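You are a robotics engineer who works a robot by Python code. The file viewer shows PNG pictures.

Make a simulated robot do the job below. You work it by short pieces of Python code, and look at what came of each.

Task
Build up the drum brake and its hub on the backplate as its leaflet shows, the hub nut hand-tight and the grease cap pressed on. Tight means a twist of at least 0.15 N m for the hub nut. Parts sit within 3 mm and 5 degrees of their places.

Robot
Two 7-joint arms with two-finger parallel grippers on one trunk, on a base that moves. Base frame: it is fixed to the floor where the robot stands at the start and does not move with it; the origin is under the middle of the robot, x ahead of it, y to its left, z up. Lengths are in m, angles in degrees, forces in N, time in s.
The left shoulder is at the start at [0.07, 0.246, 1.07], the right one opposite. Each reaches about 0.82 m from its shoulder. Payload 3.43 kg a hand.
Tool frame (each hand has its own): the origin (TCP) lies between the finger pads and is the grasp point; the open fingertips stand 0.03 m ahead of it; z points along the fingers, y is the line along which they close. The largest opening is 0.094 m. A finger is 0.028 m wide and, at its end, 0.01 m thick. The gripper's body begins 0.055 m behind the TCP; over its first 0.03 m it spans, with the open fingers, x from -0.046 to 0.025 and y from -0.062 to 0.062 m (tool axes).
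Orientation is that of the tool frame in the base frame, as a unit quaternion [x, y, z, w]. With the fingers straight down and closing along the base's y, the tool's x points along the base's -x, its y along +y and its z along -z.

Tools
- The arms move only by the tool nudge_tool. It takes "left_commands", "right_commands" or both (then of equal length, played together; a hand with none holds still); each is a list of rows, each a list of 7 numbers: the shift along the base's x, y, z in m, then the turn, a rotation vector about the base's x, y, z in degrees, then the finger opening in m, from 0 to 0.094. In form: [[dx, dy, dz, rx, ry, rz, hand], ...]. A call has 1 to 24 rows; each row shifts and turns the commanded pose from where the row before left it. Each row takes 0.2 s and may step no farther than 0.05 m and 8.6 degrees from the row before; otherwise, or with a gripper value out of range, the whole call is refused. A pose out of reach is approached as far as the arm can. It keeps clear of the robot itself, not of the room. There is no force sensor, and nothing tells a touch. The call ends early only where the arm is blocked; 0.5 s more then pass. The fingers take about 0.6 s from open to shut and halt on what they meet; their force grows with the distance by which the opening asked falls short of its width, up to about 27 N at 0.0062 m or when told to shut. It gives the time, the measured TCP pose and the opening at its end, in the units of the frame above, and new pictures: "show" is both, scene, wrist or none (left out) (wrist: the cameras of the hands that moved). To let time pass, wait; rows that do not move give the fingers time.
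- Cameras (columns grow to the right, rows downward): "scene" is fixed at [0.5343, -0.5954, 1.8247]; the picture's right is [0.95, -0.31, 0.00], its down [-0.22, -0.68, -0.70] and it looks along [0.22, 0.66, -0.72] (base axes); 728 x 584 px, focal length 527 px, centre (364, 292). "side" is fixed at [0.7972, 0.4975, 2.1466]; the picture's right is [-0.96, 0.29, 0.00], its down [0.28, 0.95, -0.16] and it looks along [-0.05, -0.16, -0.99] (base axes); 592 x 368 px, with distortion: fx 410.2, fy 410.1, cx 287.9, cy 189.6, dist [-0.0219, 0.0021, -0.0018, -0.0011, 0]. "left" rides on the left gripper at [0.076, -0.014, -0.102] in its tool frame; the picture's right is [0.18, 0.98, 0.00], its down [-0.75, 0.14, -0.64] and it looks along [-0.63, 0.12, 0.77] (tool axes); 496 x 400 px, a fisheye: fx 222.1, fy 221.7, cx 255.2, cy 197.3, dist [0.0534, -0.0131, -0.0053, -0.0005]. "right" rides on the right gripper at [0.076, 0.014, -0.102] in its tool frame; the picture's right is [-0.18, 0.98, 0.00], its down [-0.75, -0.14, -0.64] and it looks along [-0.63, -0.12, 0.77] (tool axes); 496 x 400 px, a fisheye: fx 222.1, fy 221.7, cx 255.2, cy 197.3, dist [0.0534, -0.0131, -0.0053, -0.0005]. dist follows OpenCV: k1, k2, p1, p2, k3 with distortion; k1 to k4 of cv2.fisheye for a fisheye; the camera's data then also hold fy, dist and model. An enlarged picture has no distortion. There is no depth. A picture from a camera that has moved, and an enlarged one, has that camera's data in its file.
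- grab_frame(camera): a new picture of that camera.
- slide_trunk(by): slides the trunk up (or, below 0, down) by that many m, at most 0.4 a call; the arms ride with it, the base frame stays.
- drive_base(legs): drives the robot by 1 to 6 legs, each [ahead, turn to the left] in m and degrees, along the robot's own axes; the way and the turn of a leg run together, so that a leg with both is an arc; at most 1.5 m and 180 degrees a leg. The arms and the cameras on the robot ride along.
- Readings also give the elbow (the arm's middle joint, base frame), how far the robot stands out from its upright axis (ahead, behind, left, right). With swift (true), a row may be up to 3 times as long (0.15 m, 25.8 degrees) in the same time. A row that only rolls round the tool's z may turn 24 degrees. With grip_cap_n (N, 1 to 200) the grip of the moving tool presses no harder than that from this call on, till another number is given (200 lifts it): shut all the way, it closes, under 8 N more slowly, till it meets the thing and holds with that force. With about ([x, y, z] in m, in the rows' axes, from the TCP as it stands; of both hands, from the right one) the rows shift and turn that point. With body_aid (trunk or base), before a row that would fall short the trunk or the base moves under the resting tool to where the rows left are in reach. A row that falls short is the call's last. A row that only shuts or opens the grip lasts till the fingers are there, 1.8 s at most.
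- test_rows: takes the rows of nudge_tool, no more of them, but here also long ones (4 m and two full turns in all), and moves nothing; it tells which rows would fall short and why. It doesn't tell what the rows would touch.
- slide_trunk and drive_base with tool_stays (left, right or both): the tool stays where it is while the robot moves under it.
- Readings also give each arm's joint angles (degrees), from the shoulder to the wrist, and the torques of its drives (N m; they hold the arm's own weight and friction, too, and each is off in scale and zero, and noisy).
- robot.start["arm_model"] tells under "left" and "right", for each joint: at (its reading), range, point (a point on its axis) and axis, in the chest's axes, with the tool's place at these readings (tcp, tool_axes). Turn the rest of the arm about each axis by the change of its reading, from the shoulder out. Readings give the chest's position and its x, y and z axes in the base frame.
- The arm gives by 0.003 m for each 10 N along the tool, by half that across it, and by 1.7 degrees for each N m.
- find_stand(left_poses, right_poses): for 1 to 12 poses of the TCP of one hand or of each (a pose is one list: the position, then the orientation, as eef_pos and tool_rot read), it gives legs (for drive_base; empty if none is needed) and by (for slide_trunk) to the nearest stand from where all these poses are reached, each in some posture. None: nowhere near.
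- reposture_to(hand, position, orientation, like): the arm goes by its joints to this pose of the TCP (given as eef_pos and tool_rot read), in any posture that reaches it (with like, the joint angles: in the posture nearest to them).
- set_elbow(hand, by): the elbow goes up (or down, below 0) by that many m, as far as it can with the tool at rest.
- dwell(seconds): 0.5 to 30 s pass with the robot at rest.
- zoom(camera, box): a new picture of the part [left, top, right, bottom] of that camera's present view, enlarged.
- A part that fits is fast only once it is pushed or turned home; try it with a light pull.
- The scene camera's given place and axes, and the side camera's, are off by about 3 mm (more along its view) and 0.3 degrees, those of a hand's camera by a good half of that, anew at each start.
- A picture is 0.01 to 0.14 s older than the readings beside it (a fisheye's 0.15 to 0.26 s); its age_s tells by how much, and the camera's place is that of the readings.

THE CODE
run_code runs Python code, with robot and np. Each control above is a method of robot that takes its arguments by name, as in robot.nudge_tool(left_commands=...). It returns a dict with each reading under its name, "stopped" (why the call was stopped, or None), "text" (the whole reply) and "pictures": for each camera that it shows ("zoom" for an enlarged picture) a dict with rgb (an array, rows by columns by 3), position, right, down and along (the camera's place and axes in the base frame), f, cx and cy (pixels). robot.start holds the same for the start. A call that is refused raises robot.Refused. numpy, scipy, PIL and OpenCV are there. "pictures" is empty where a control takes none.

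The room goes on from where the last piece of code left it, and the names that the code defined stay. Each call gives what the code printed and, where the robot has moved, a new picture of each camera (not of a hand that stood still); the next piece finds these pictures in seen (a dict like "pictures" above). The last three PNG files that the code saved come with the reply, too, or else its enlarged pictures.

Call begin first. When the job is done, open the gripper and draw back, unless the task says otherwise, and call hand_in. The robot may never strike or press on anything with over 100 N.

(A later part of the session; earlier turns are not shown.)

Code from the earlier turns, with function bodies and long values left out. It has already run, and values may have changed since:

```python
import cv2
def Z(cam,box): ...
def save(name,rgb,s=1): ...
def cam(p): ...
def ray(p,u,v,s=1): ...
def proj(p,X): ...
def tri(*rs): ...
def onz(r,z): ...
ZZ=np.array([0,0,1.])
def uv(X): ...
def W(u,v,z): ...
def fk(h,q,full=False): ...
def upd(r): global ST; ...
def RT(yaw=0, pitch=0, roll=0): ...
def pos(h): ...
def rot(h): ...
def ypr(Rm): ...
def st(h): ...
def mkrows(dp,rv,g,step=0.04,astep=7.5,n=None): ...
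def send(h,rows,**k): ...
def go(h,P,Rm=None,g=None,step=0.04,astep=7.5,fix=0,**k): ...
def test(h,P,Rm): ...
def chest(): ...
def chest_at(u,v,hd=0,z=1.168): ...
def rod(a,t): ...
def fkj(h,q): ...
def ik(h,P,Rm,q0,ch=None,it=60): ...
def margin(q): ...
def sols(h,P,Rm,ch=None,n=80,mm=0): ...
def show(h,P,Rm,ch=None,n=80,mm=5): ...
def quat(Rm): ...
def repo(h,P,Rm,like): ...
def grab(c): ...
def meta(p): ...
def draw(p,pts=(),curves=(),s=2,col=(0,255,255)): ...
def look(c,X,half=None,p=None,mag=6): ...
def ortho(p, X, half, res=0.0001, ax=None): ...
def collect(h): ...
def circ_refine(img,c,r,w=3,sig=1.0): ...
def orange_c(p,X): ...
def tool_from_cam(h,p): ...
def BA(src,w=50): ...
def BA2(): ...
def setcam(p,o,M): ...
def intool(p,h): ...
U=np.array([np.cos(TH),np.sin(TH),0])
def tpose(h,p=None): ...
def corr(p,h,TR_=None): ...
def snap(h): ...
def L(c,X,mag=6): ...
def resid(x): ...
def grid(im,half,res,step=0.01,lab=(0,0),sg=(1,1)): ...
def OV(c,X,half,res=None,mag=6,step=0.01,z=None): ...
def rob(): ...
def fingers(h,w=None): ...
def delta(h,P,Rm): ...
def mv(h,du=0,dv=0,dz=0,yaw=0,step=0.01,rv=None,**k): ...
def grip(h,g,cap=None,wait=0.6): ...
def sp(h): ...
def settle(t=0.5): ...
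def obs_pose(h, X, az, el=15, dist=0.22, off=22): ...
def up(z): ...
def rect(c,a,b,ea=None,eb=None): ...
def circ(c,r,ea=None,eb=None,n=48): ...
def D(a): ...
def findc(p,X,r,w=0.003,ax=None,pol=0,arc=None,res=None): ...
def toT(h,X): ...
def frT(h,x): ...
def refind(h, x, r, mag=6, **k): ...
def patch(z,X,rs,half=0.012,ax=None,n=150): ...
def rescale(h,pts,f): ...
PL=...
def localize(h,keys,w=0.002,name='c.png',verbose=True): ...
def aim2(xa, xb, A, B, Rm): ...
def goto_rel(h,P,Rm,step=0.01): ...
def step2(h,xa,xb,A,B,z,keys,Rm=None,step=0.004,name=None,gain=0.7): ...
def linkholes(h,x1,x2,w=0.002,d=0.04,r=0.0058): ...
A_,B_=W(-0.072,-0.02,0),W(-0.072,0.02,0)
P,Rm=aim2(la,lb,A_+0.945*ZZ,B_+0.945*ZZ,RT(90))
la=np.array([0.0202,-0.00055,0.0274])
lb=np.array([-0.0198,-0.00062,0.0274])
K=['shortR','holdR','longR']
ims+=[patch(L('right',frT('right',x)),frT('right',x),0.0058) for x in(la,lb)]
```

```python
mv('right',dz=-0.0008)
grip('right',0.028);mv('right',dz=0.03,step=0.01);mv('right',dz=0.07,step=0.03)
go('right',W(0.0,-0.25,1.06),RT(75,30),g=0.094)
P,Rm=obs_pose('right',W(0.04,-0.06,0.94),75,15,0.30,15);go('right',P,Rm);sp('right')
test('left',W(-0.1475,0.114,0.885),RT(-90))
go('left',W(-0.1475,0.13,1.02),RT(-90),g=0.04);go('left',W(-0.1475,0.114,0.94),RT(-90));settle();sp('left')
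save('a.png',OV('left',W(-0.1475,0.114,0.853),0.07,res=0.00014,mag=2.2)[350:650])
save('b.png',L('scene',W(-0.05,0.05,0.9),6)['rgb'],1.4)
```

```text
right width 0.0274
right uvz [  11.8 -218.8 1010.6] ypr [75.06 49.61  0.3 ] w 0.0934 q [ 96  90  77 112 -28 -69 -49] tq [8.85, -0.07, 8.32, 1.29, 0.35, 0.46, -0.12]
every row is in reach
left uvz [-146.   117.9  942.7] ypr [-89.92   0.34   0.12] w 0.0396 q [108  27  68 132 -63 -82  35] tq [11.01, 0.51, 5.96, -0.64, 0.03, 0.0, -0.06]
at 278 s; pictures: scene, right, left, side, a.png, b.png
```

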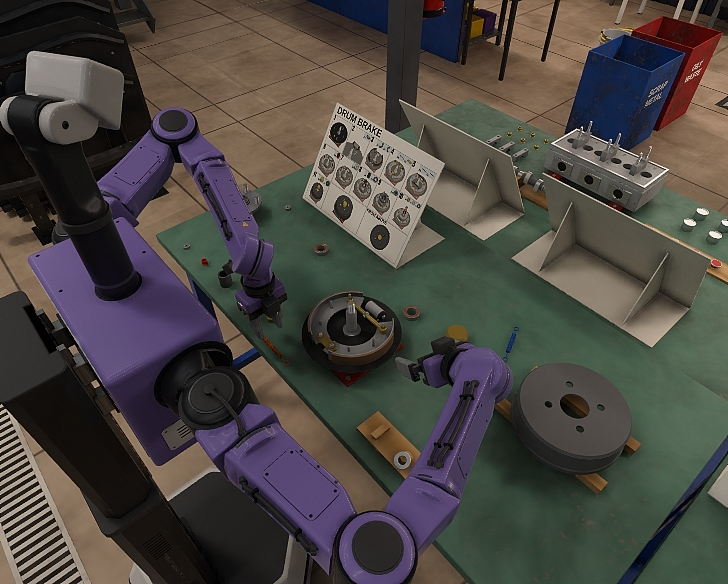

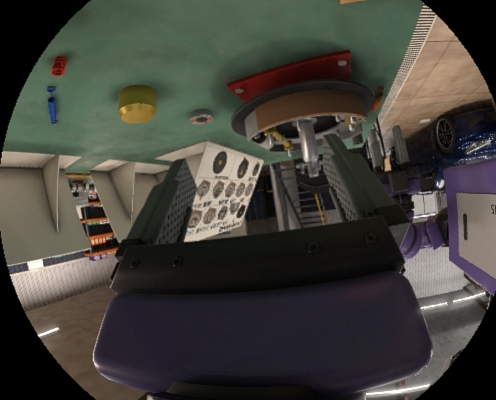

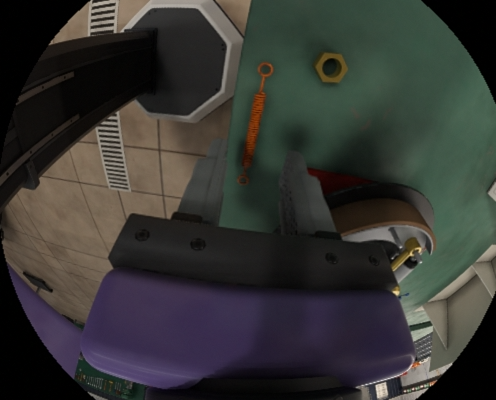

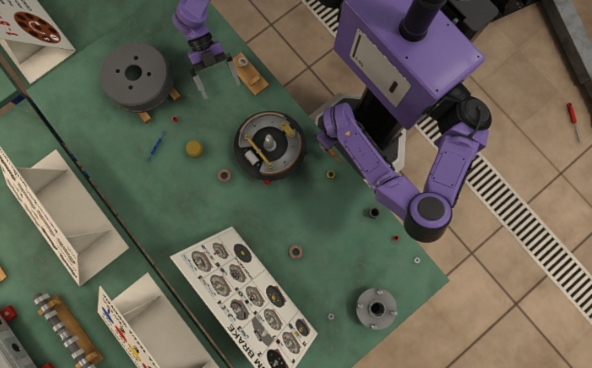

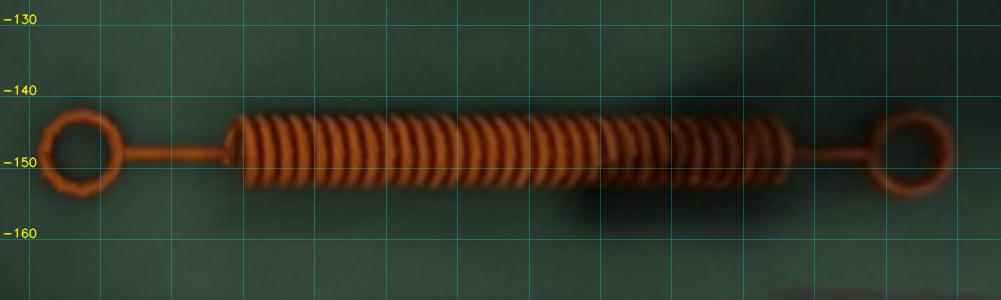

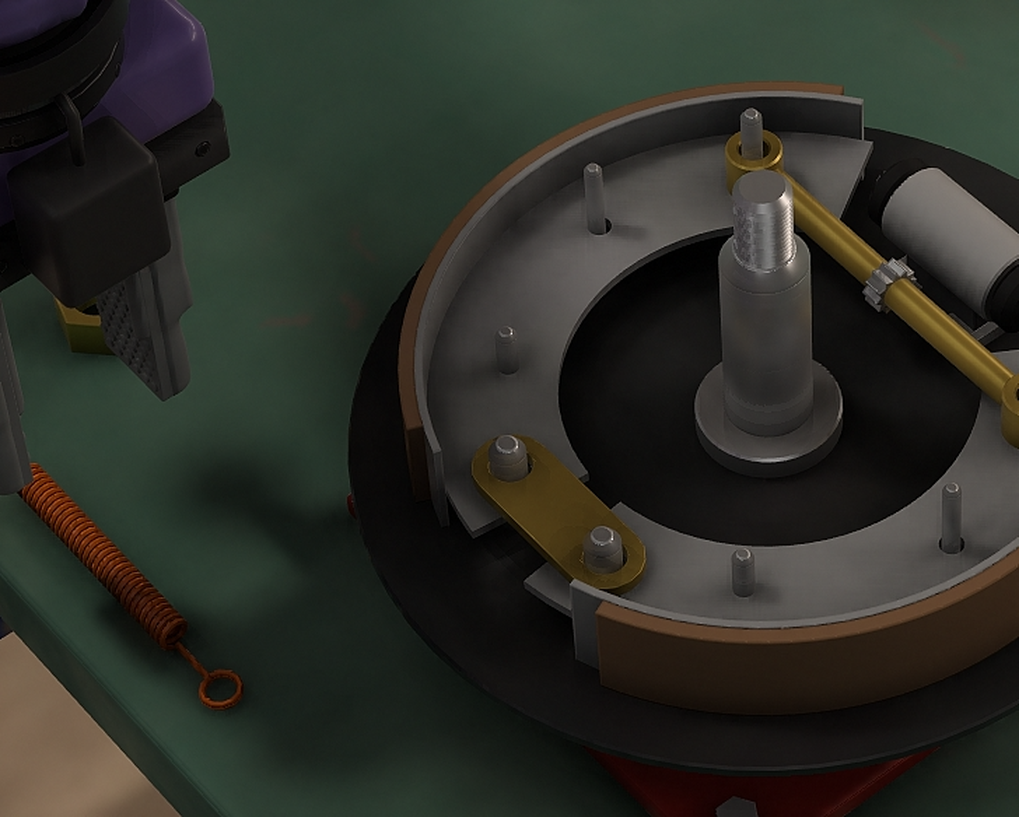

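```python
go('left',W(-0.1478,0.1145,0.90),RT(-90),g=0.024,step=0.015);settle();go('left',W(-0.1478,0.1145,0.886),RT(-90),step=0.005);settle();sp('left')
go('left',W(-0.1478,0.1145,0.8822),RT(-90),step=0.003);settle();sp('left')
grip('left',0.0,cap=15);sp('left')
X=W(-0.148,0.1725,0.8522);z=L('left',X);e1=findc(z,X,0.006,0.002);ea=toT('left',e1);print(ea*1000)
ims=[patch(z,e1,[0.004,0.006])]
mv('left',dz=0.02);mv('left',dz=0.12,step=0.03);settle();sp('left')
ea2,z=refind('left',ea,0.006,w=0.002);print(ea2*1000);ims.append(patch(z,frT('left',ea2),[0.004,0.006]))
save('a.png',np.hstack(ims))
```

```text
left uvz [-147.4  114.4  886.3] ypr [-89.84   0.22   0.06] w 0.0234 q [102  24  63 130 -73 -78  36] tq [11.24, 0.0, 6.02, 0.19, 0.1, -0.01, -0.05]
left uvz [-148.4  113.9  882.1] ypr [-89.93   0.24  -0.03] w 0.0234 q [102  23  63 129 -74 -77  36] tq [11.4, 0.11, 6.31, 0.49, 0.09, 0.02, -0.04]
left width 0.0089
left uvz [-148.3  114.   882. ] ypr [-89.94   0.23  -0.04] w 0.0089 q [102  23  63 129 -74 -77  36] tq [11.23, 0.69, 6.09, 0.38, 0.01, 0.01, -0.04]
[58.5699 -0.0733 29.5365]
left uvz [-148.9  115.5 1020.2] ypr [-89.88   0.12  -0.03] w 0.0089 q [119  29  76 132 -45 -88  33] tq [10.33, 0.53, 5.89, -2.83, 0.05, 0.06, -0.05]
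[58.5899 -0.1333 29.5365]
at 286 s; pictures: scene, left, side, a.png
```

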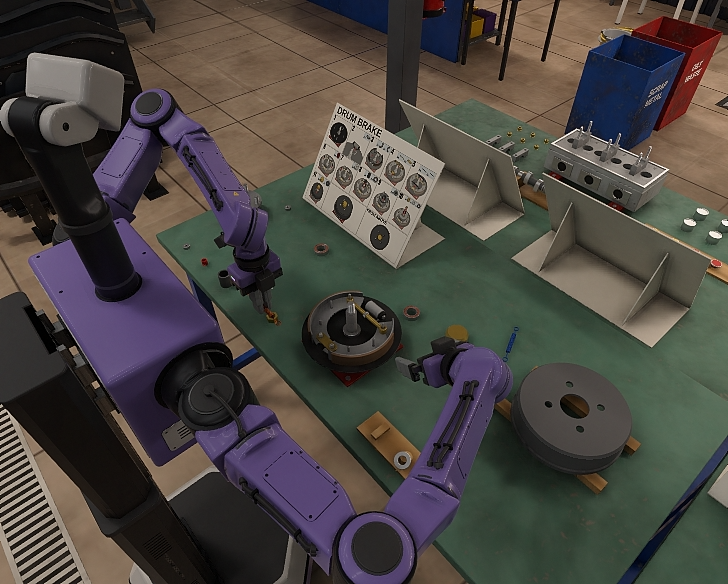

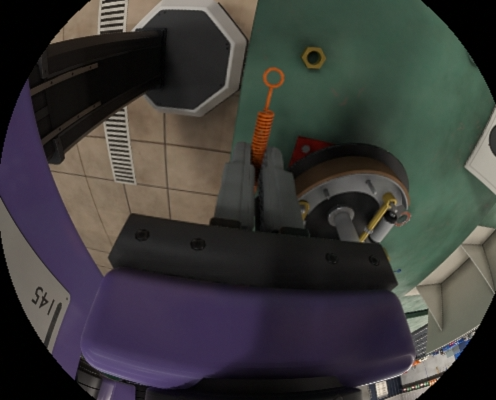

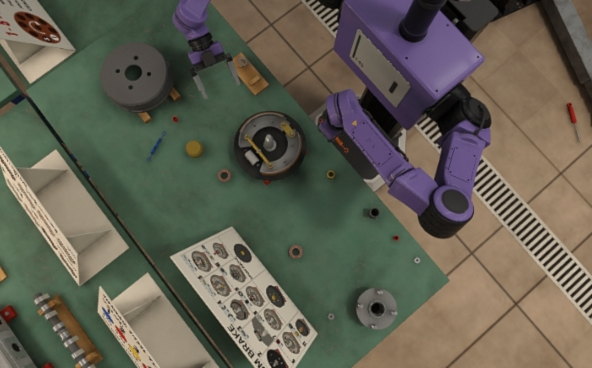

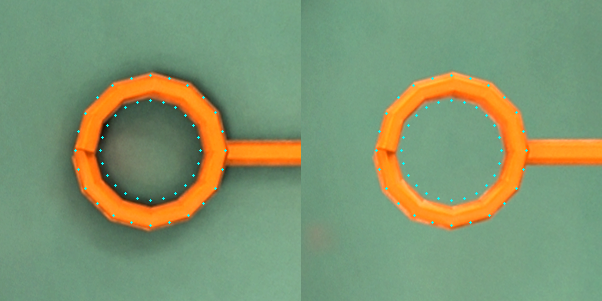

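```python
ea=ea2;eb=np.array([ea[0]-0.116,0.0001,ea[2]])
A_,B_=PL['longL'][0].copy(),PL['longR'][0].copy();A_[2]=B_[2]=0
P,Rm=aim2(ea,eb,A_+0.956*ZZ,B_+0.956*ZZ,RT(-90));print(uv(P),ypr(Rm))
go('left',W(-0.05,0.12,1.06),RT(-90));go('left',P+0.075*ZZ,Rm);go('left',P,Rm,step=0.02,fix=1);settle();sp('left')
K=['anchorL','anchorR','holdL','shortL']
localize('left',K+['spindle'])
print(uv(frT('left',ea))*1000,uv(frT('left',eb))*1000)
step2('left',ea,eb,A_,B_,0.951,K)
snap('right');z=L('right',W(0.043,-0.058,0.95));save('a.png',draw(z,curves=[circ(frT('left',eb),0.005),circ(PL['longR'][0],0.0012)],s=1.5)[::-1,::-1])
save('b.png',patch(L('left',frT('left',ea)),frT('left',ea),0.0042))
```

```text
[ 0.0428 -0.0009  0.9855] [-90.0655  -0.       0.    ]
left uvz [ 43.5  -1.4 985.5] ypr [-89.84   0.36   0.04] w 0.0089 q [104   1  75  76 -45 -94  10] tq [15.86, 1.32, 6.98, -2.33, 0.04, 0.0, -0.05]
loc left [ 43.1  -1.6 985.9] [-89.93   0.34   0.07] corr [-0.26 -0.34  0.45] {'anchorL': 0.19, 'anchorR': 0.16, 'holdL': 0.19, 'shortL': 0.14, 'spindle': 0.24}
[ 42.9354  56.8037 956.054 ] [ 43.301  -59.1939 956.7521]
loc left [ 42.6  -1.3 980.2] [-89.93   0.33   0.1 ] corr [ 0.8  -0.31 -0.02] {'anchorL': 0.16, 'anchorR': 0.12, 'holdL': 0.26, 'shortL': 0.18}
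   err a [-0.25 -0.23 -0.67] b [ 0.03 -1.03 -0.01] tq [15.54, 1.98, 7.06, -2.37, 0.06, -0.01, -0.04]
at 293 s; pictures: scene, left, side, c.png, a.png, b.png
```

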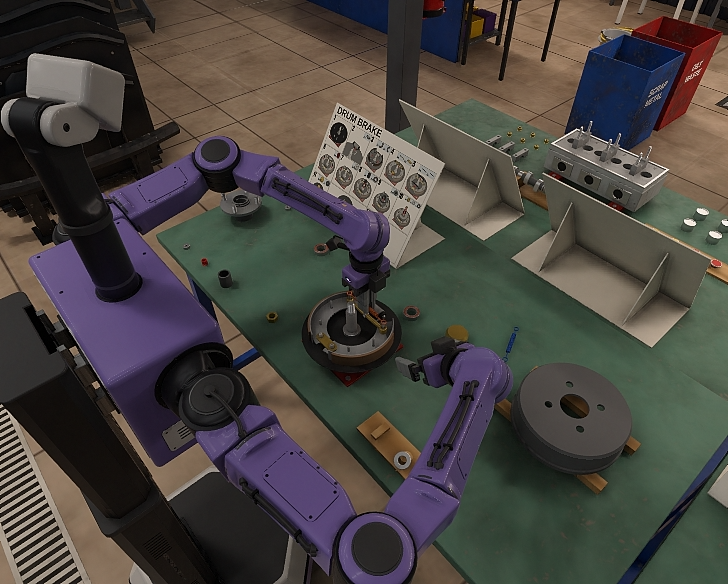

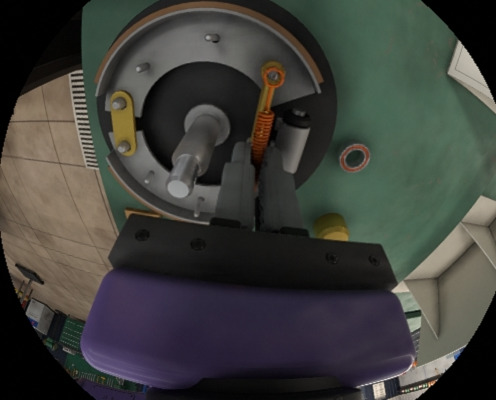

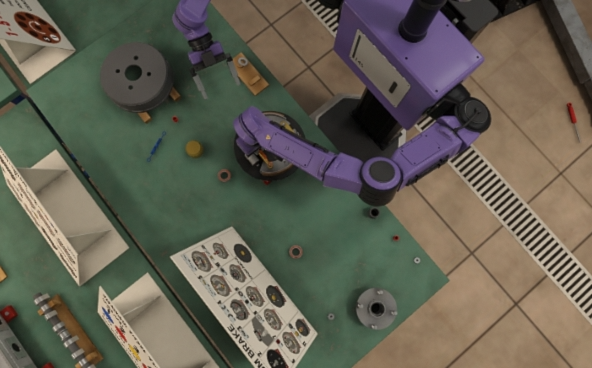

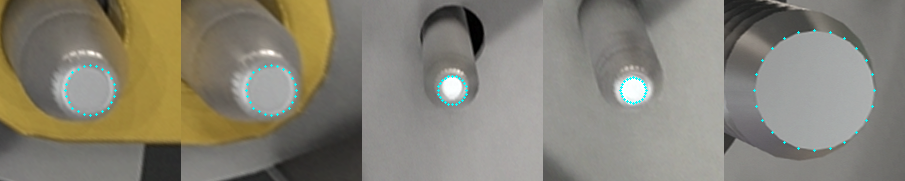

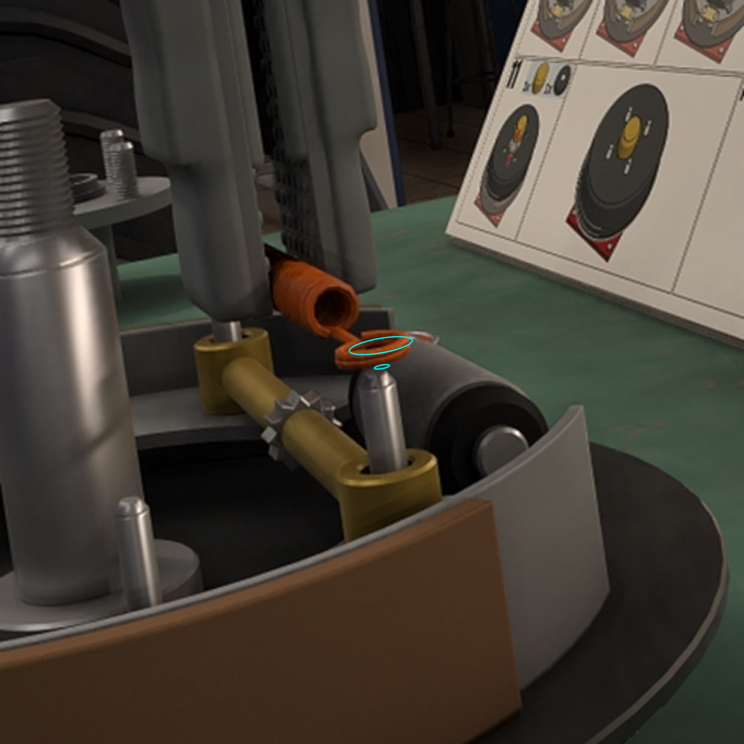

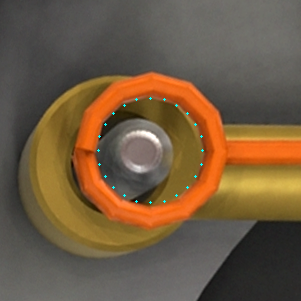

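```python
step2('left',ea,eb,A_,B_,0.943,K,step=0.002)
step2('left',ea,eb,A_,B_,0.9358,K,step=0.002)
snap('right');z1=L('right',W(0.043,-0.04,0.94))
grip('left',0.016);mv('left',dz=0.03,step=0.01);mv('left',dz=0.07,step=0.03)
go('left',W(-0.10,0.40,1.10),RT(-30,0),g=0.094);settle()
snap('right');z2=L('right',W(0.043,-0.04,0.94))
save('a.png',np.hstack([up(z1),up(z2)]),1.4)
save('b.png',L('scene',W(0,0,0.92),6)['rgb'],1.4)
```

```text
loc left [ 42.7  -0.3 973.8] [-89.86   0.37   0.12] corr [ 0.46 -0.77 -0.35] {'anchorL': 0.12, 'anchorR': 0.05, 'holdL': 0.01, 'shortL': 0.27}
   err a [-0.25  0.76  0.85] b [ 0.16 -0.04  1.59] tq [15.34, 1.16, 7.02, -2.53, 0.02, 0.07, -0.08]
loc left [ 42.7  -1.6 964.2] [-90.36   0.36   0.11] corr [ 0.08 -0.36 -1.1 ] {'anchorL': 0.09, 'anchorR': 0.02, 'holdL': 0.21, 'shortL': 0.28}
   err a [ 0.32 -0.52 -1.49] b [-0.27 -1.32 -0.77] tq [15.64, 1.53, 7.22, -2.15, 0.06, 0.05, -0.06]
left width 0.0156
at 302 s; pictures: scene, left, side, a.png, b.png
```

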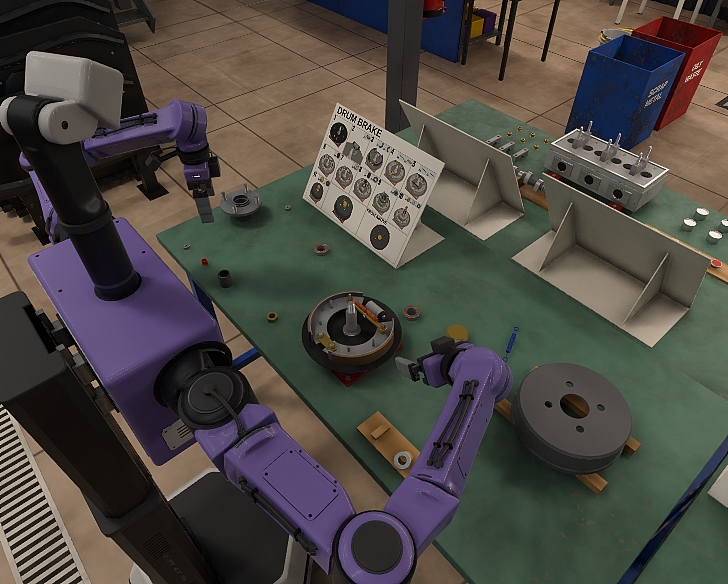

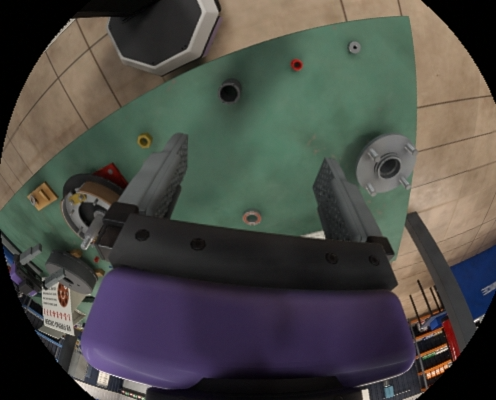

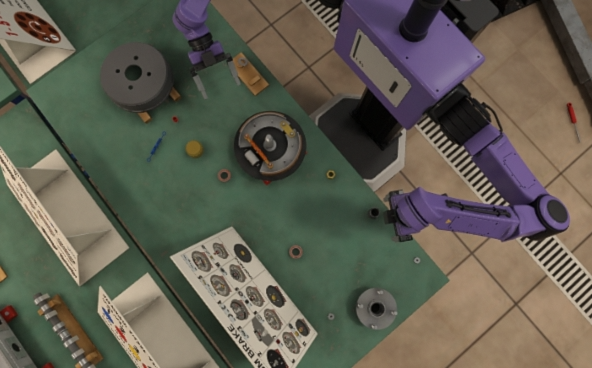

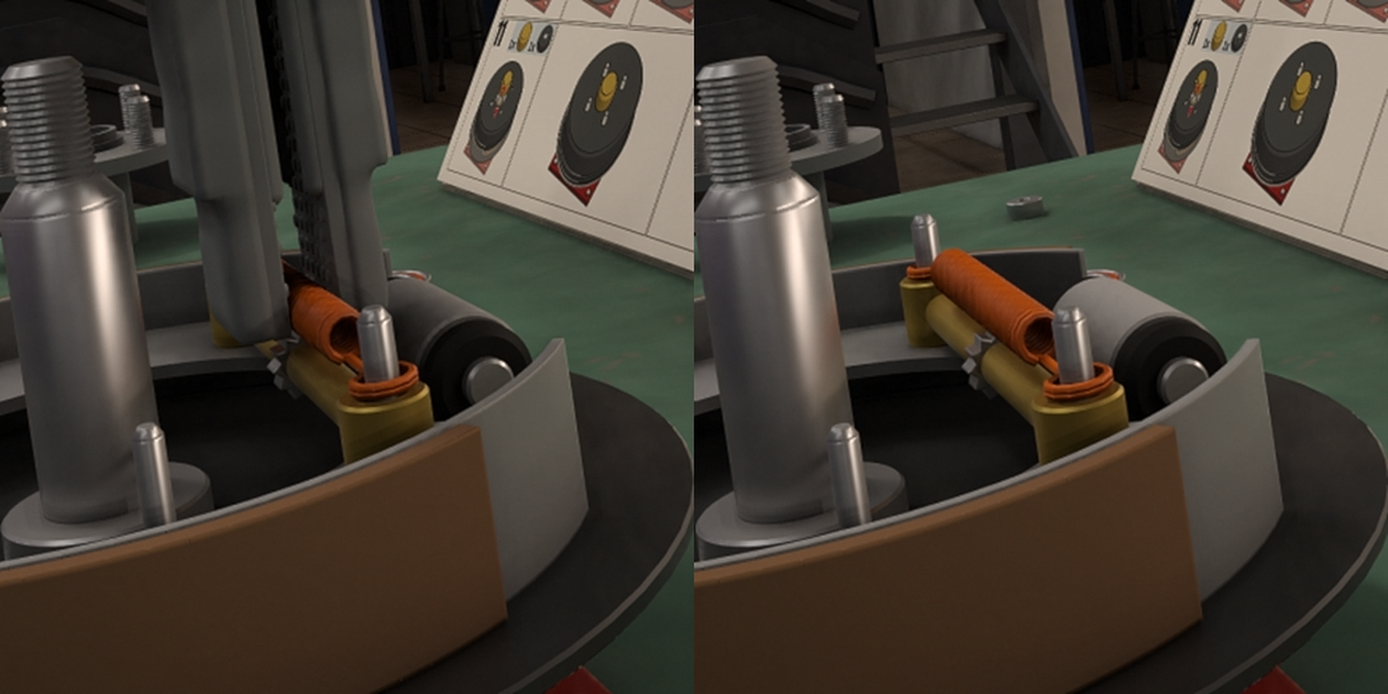

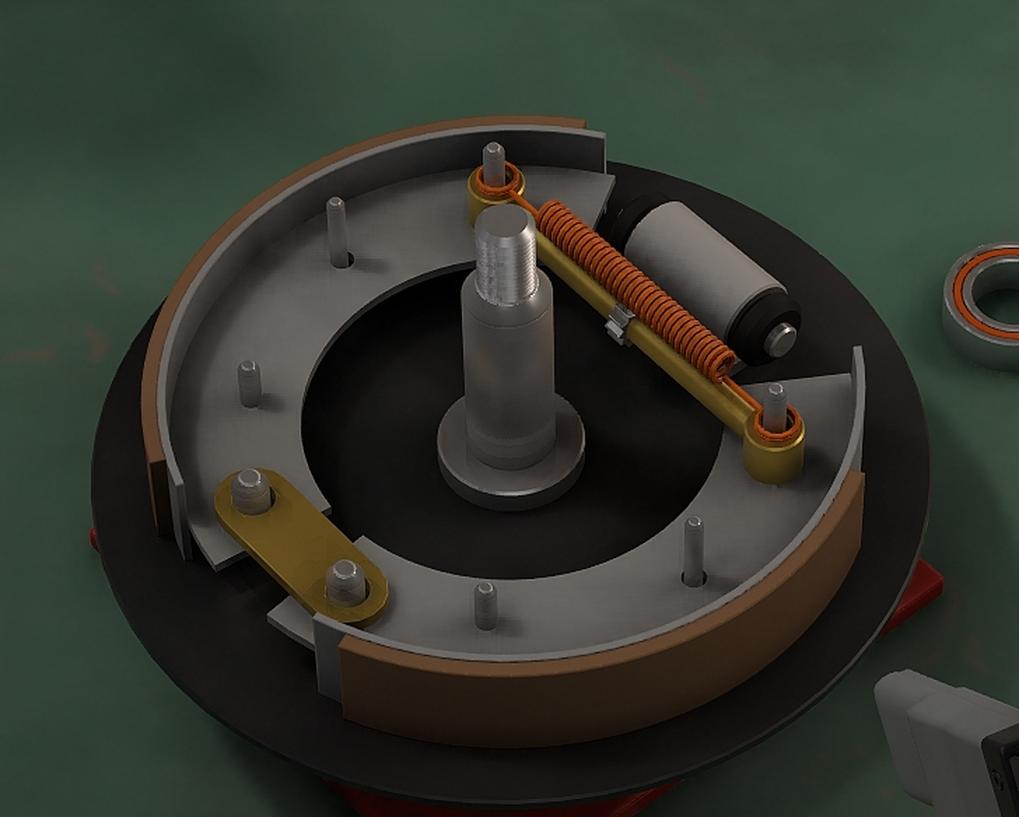

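```python
go('right',W(0.03,-0.24,1.06),RT(50,25));go('right',W(0.12,-0.24,1.05),RT(23.6),g=0.03)
r=upd(robot.drive_base(legs=[[0.10,0]]));rob()
c=W(0.2815,-0.2427,0)
go('right',c+1.0*ZZ,RT(23.6));settle();go('right',c+0.93*ZZ,RT(23.6));settle();sp('right')
b1=findc(L('right',W(0.2364,-0.2625,0.8522)),W(0.2364,-0.2625,0.8522),0.006);b2=findc(L('right',W(0.3274,-0.2228,0.8522)),W(0.3274,-0.2228,0.8522),0.006);print(uv(b1),uv(b2),np.linalg.norm(b1-b2))
save('a.png',OV('right',c+0.8522*ZZ,0.06,res=0.00015,mag=2.4))
```

```text
robot u,v [-0.342  0.077] heading 0.1 chest z 1.1694
right uvz [ 280.7 -241.1  929.9] ypr [23.75  0.08 -0.22] w 0.0293 q [ 94  42  75  65 -53 -96  27] tq [19.56, 0.4, 7.4, -0.61, -0.3, 0.02, -0.15]
[ 0.2364 -0.2621  0.8522] [ 0.3287 -0.2217  0.8522] 0.1007750226990797
at 312 s; pictures: scene, right, left, side, a.png
```

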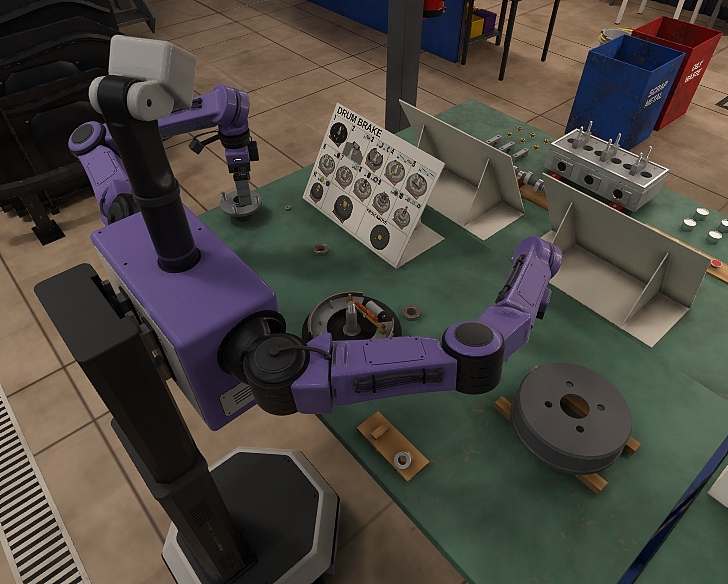

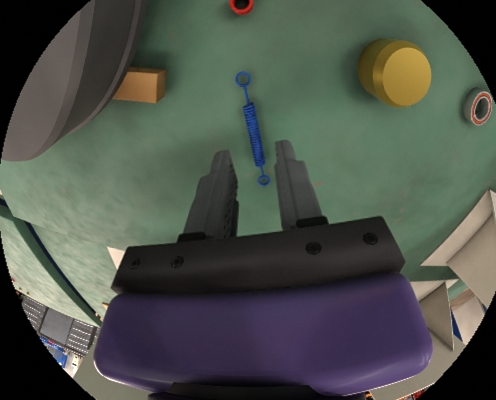

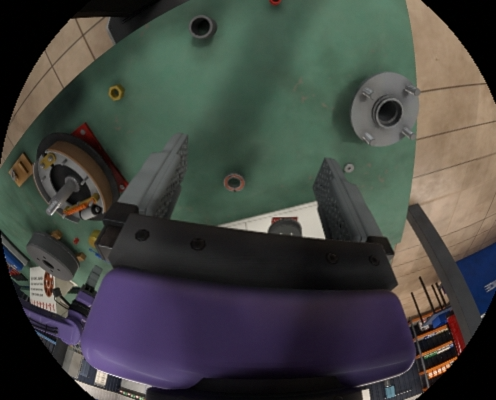

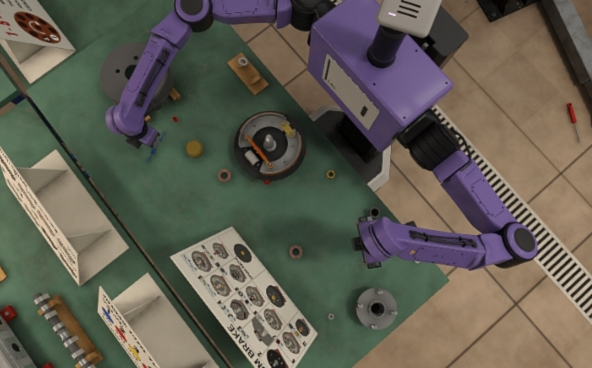

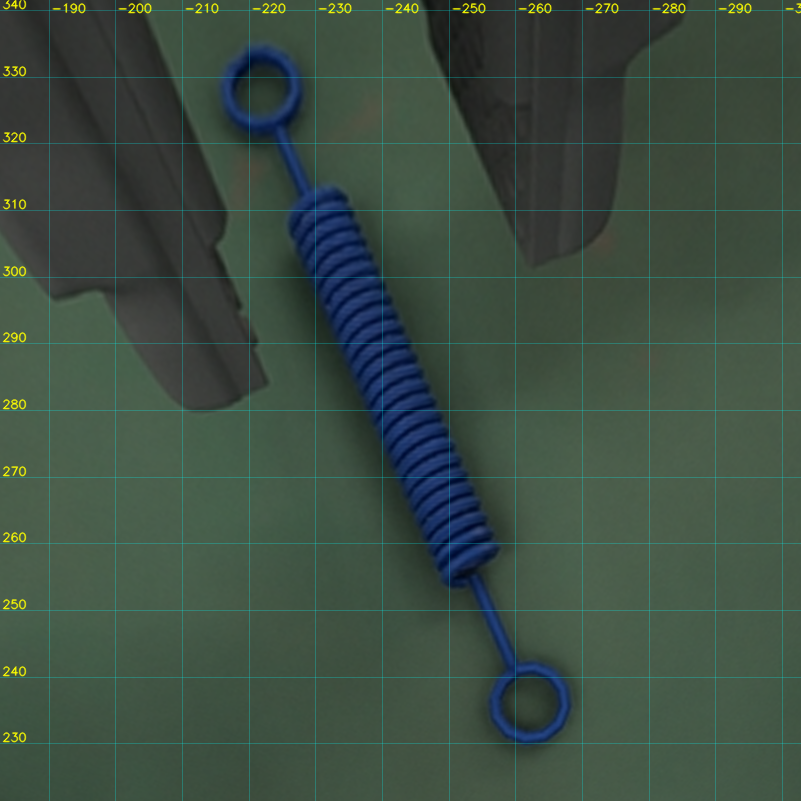

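```python
c=W(0.2820,-0.2421,0)
go('right',c+0.89*ZZ,RT(23.6),g=0.024,step=0.012);settle();go('right',c+0.8825*ZZ,RT(23.6),step=0.004);settle();sp('right')
grip('right',0.0,cap=15);sp('right')
X=b1.copy();X[2]=0.8525;z=L('right',X);e1=findc(z,X,0.006,0.002);ea=toT('right',e1);print(ea*1000)
ims=[patch(z,e1,[0.004,0.006])]
mv('right',dz=0.02);mv('right',dz=0.15,step=0.03);settle();sp('right')
ea,z=refind('right',ea,0.006,w=0.002);print(ea*1000);ims.append(patch(z,frT('right',ea),[0.004,0.006]))
save('b.png',np.hstack(ims))
r=upd(robot.drive_base(legs=[[-0.11,0]]));rob()
eb=np.array([ea[0]-0.100,-0.0004,ea[2]])
A_,B_=PL['shortR'][0].copy(),PL['shortL'][0].copy();A_[2]=B_[2]=0
P,Rm=aim2(ea,eb,A_+0.942*ZZ,B_+0.942*ZZ,RT(90));print(uv(P),ypr(Rm))
go('right',P+0.085*ZZ,Rm);settle();go('right',P,Rm,step=0.02);settle();sp('right')
Po,Ro=obs_pose('left',W(-0.05,0.05,0.93),-105,25,0.31,15);print(uv(Po),ypr(Ro));test('left',Po,Ro)
go('left',Po+np.array([0,0,0.03]),Ro);go('left',Po,Ro);settle();sp('left')
K=['anchorR','holdR','longR','spindle']
localize('right',K)
print(uv(frT('right',ea))*1000,uv(frT('right',eb))*1000)
z=L('left',W(-0.05,0.05,0.935));save('a.png',draw(z,curves=[circ(frT('right',eb),0.005),circ(PL['shortL'][0],0.0012)],s=1.5)[::-1,::-1])
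```

```text
right uvz [ 281.5 -242.   881.9] ypr [23.76 -0.02 -0.13] w 0.0235 q [ 86  40  78  61 -59 -91  24] tq [19.39, 1.05, 7.37, -0.26, -0.26, 0.05, -0.1]
right width 0.0087
right uvz [ 282.1 -241.8  882.5] ypr [23.62 -0.07  0.1 ] w 0.0087 q [ 86  40  78  60 -59 -91  24] tq [18.92, 1.31, 6.67, -0.56, -0.35, 0.0, -0.13]
[50.3593 -0.5179 30.091 ]
right uvz [ 281.5 -242.  1051.6] ypr [23.52 -0.1   0.08] w 0.0087 q [ 104   41   78   63  -42 -113   34] tq [18.8, -1.22, 7.18, -1.01, -0.32, -0.01, -0.13]
[50.3793 -0.5179 30.091 ]
robot u,v [-0.455  0.079] heading 0.5 chest z 1.1709
[-0.05    0.0002  0.9721] [90.0478 -0.      0.    ]
right uvz [-52.7   2.6 972.2] ypr [90.05  0.16  0.08] w 0.0087 q [  96   38   83  118  -56 -102   22] tq [14.23, 0.17, 8.0, 0.0, -0.29, -0.07, -0.16]
[0.0037 0.1942 1.0309] [-105.   40.    0.]
every row is in reach
left uvz [   2.1  194.5 1030.9] ypr [-104.71   39.64   -0.05] w 0.0937 q [112  54  65 108 -23 -71 -48] tq [13.6, -1.51, 7.99, -1.54, 0.61, 0.37, -0.05]
loc right [-52.3   2.6 972.2] [90.05  0.16  0.09] corr [0.28 0.02 0.1 ] {'anchorR': 0.1, 'holdR': 0.07, 'longR': 0.13, 'spindle': 0.14}
[-51.7929 -47.7005 941.987 ] [-52.0042  52.2989 942.2588]
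at 332 s; pictures: scene, right, left, side, b.png, c.png, a.png
```

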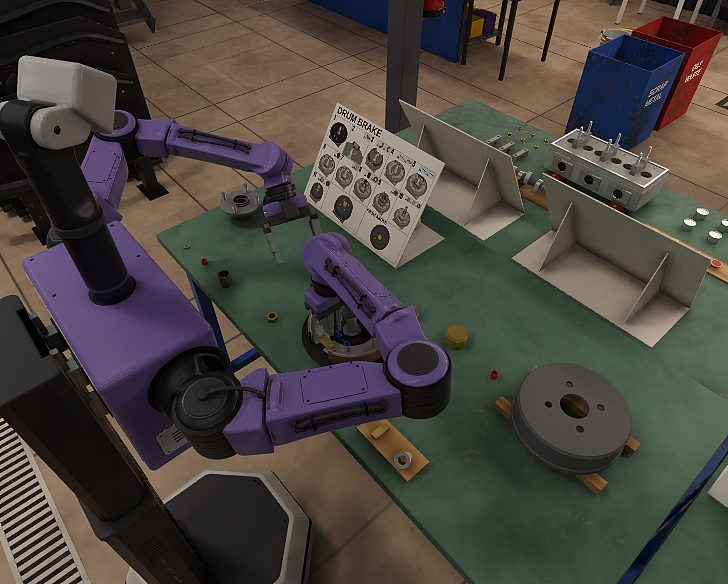

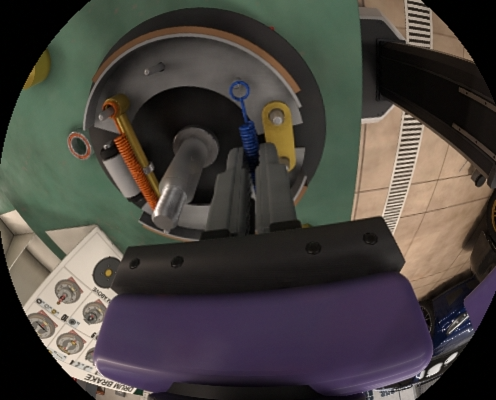

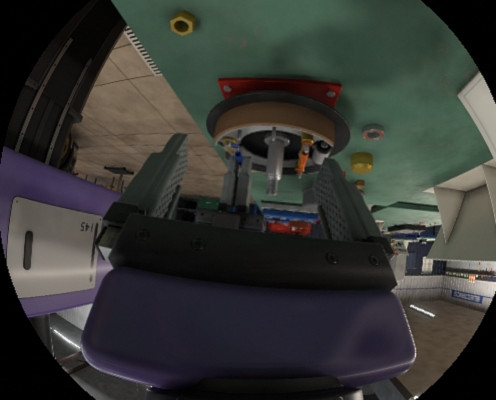

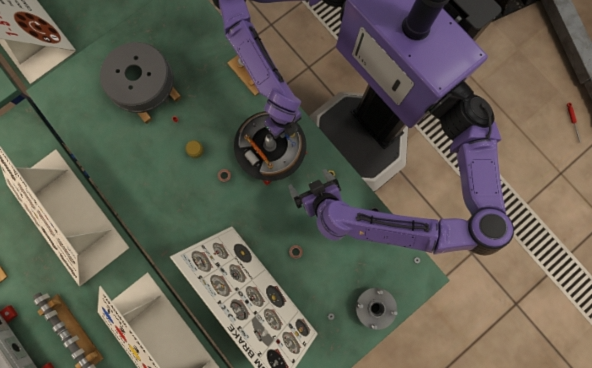

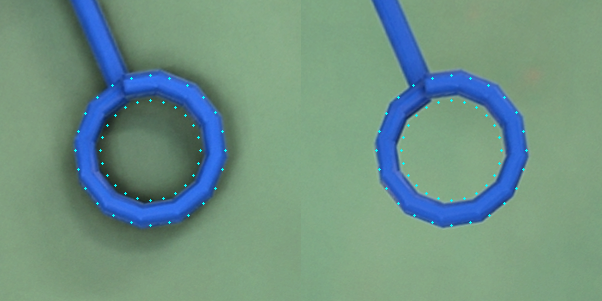

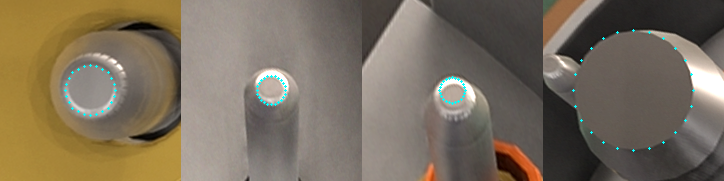

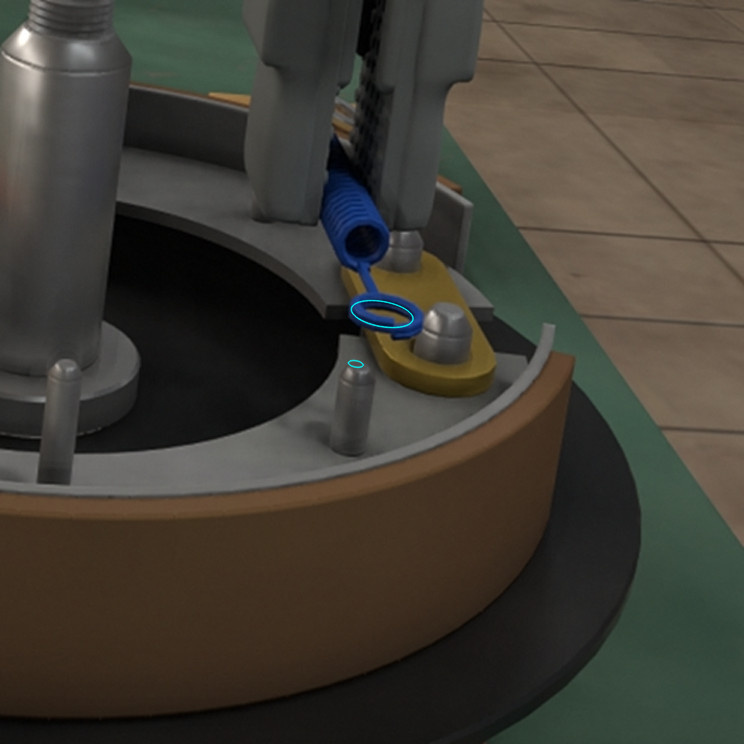

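```python
eb[1]=0.0000
K=['anchorR','holdR','longR']
step2('right',ea,eb,A_,B_,0.938,K,gain=1,step=0.003)
step2('right',ea,eb,A_,B_,0.936,K)
snap('left');z1=L('left',W(-0.05,0.05,0.935));p1=patch(L('right',frT('right',ea)),frT('right',ea),0.0042)
save('a.png',np.hstack([up(z1),cv2.resize(p1,(496,496))]),1.3)
```

```text
loc right [-49.5  -0.5 968.4] [90.05  0.21  0.06] corr [ 0.36 -0.41  0.26] {'anchorR': 0.04, 'holdR': 0.15, 'longR': 0.11}
   err a [ 0.47 -0.94  0.16] b [ 0.08 -0.25  0.53] tq [14.86, 1.16, 7.69, -0.11, -0.31, 0.02, -0.12]
loc right [-50.4   0.3 965.1] [89.57 -0.17 -0.33] corr [ 0.64 -0.27 -0.34] {'anchorR': 0.11, 'holdR': 0.11, 'longR': 0.14}
   err a [-0.7  -0.39 -0.8 ] b [-0.27  0.31 -1.1 ] tq [14.76, 0.7, 8.27, -0.23, -0.28, -0.03, -0.19]
at 334 s; pictures: scene, right, side, a.png
```

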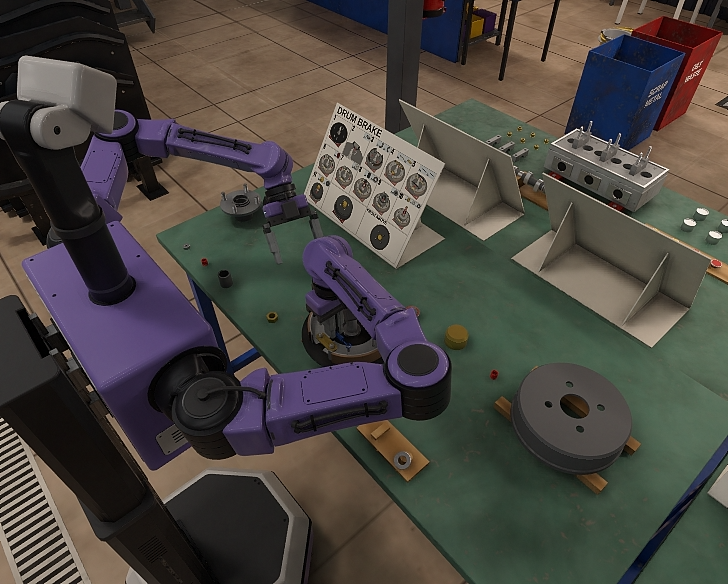

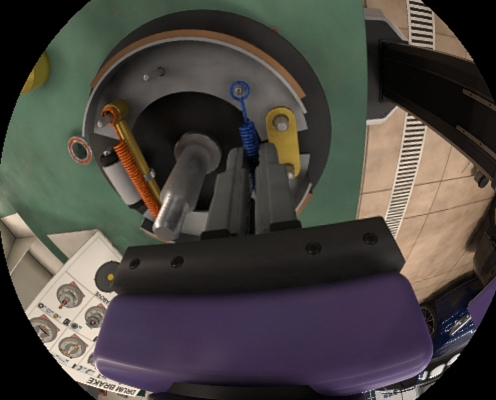

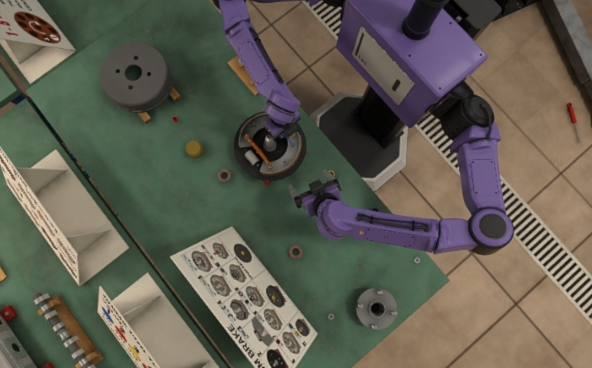

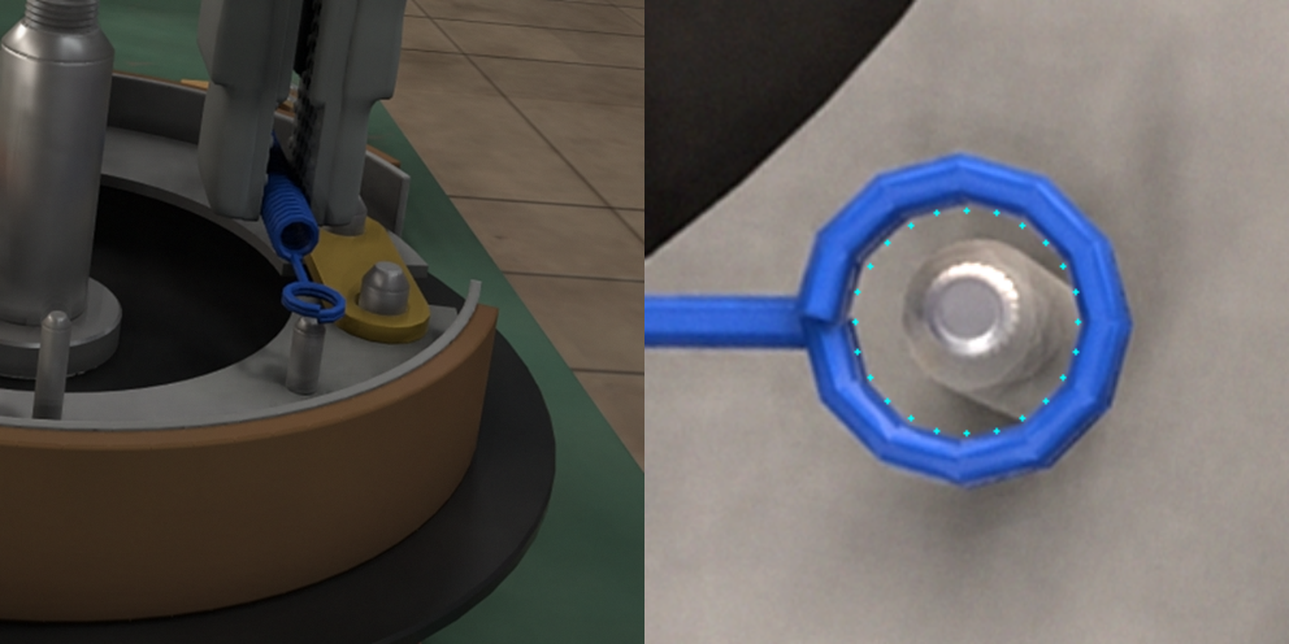

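```python
off=0.0004*U
step2('right',ea,eb,A_+off,B_+off,0.929,K,step=0.002)
step2('right',ea,eb,A_+off,B_+off,0.9242,K,step=0.002,gain=0.5)
snap('left');z1=L('left',W(-0.05,0.03,0.925))
save('a.png',up(z1),1.4)
```

```text
loc right [-50.1   0.4 960.7] [89.56 -0.19 -0.34] corr [-0.16  0.72 -0.39] {'anchorR': 0.1, 'holdR': 0.06, 'longR': 0.18}
   err a [-0.74 -0.26  1.82] b [-0.29  0.44  1.49] tq [14.9, 0.65, 7.92, 0.01, -0.28, -0.01, -0.18]
loc right [-49.1   0.2 953.9] [90.1  -0.12 -0.37] corr [ 0.36 -0.22 -0.2 ] {'anchorR': 0.06, 'holdR': 0.09, 'longR': 0.1}
   err a [ 0.72 -0.41 -0.32] b [ 0.22  0.29 -0.54] tq [15.15, 0.68, 8.17, 0.08, -0.3, -0.02, -0.12]
at 337 s; pictures: scene, right, side, a.png
```

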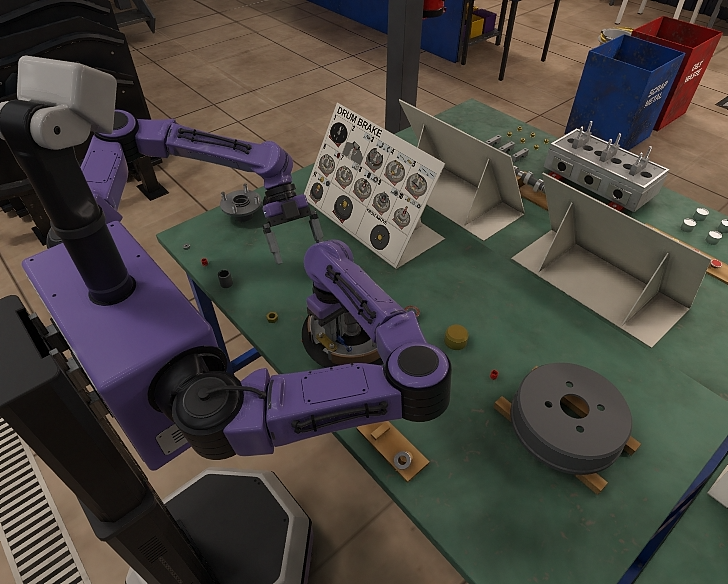

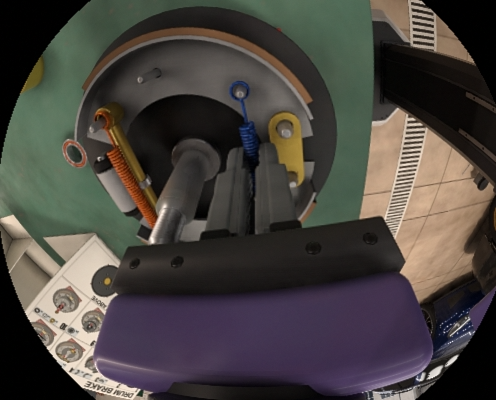

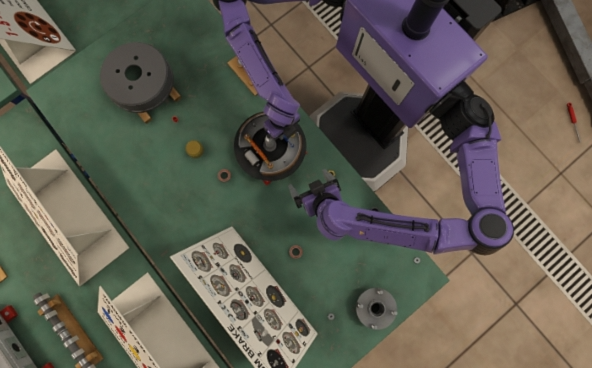

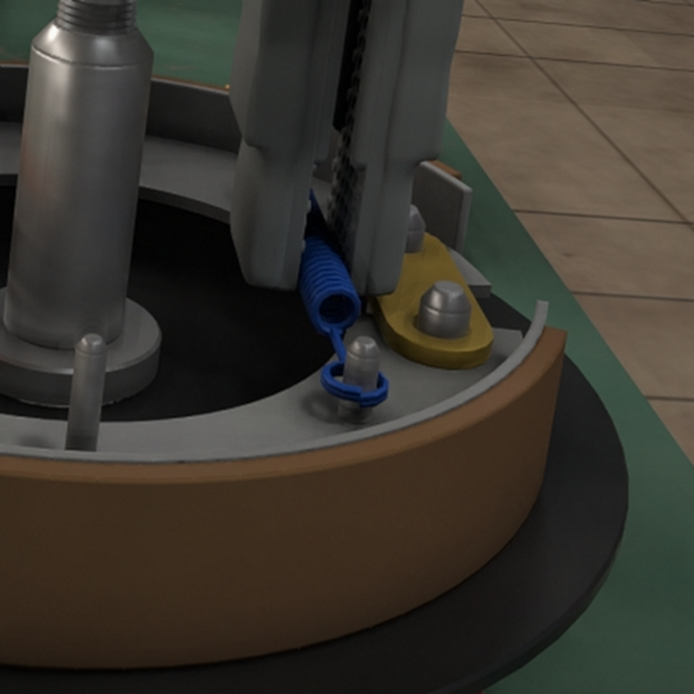

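```python
grip('right',0.0130);mv('right',dz=0.03,step=0.01);mv('right',dz=0.07,step=0.03)
go('right',W(0.10,-0.22,1.05),RT(30),g=0.035)
snap('left');z1=L('left',W(-0.05,0.03,0.925))
c=W(0.1795,-0.2757,0)
test('right',c+0.885*ZZ,RT(0))
go('right',c+1.0*ZZ,RT(0));settle();go('right',c+0.915*ZZ,RT(0));settle();sp('right')
save('a.png',np.hstack([cv2.resize(up(z1).copy(),(601,601)),OV('right',c+0.8665*ZZ,0.02)]))
```

```text
right width 0.0132
every row is in reach
right uvz [ 180.8 -276.1  913.1] ypr [-0.18 -0.1   0.24] w 0.0349 q [ 91  40  74  56 -53 -94  43] tq [19.52, 1.35, 6.88, -0.96, -0.31, 0.02, -0.12]
at 347 s; pictures: scene, right, side, a.png
```

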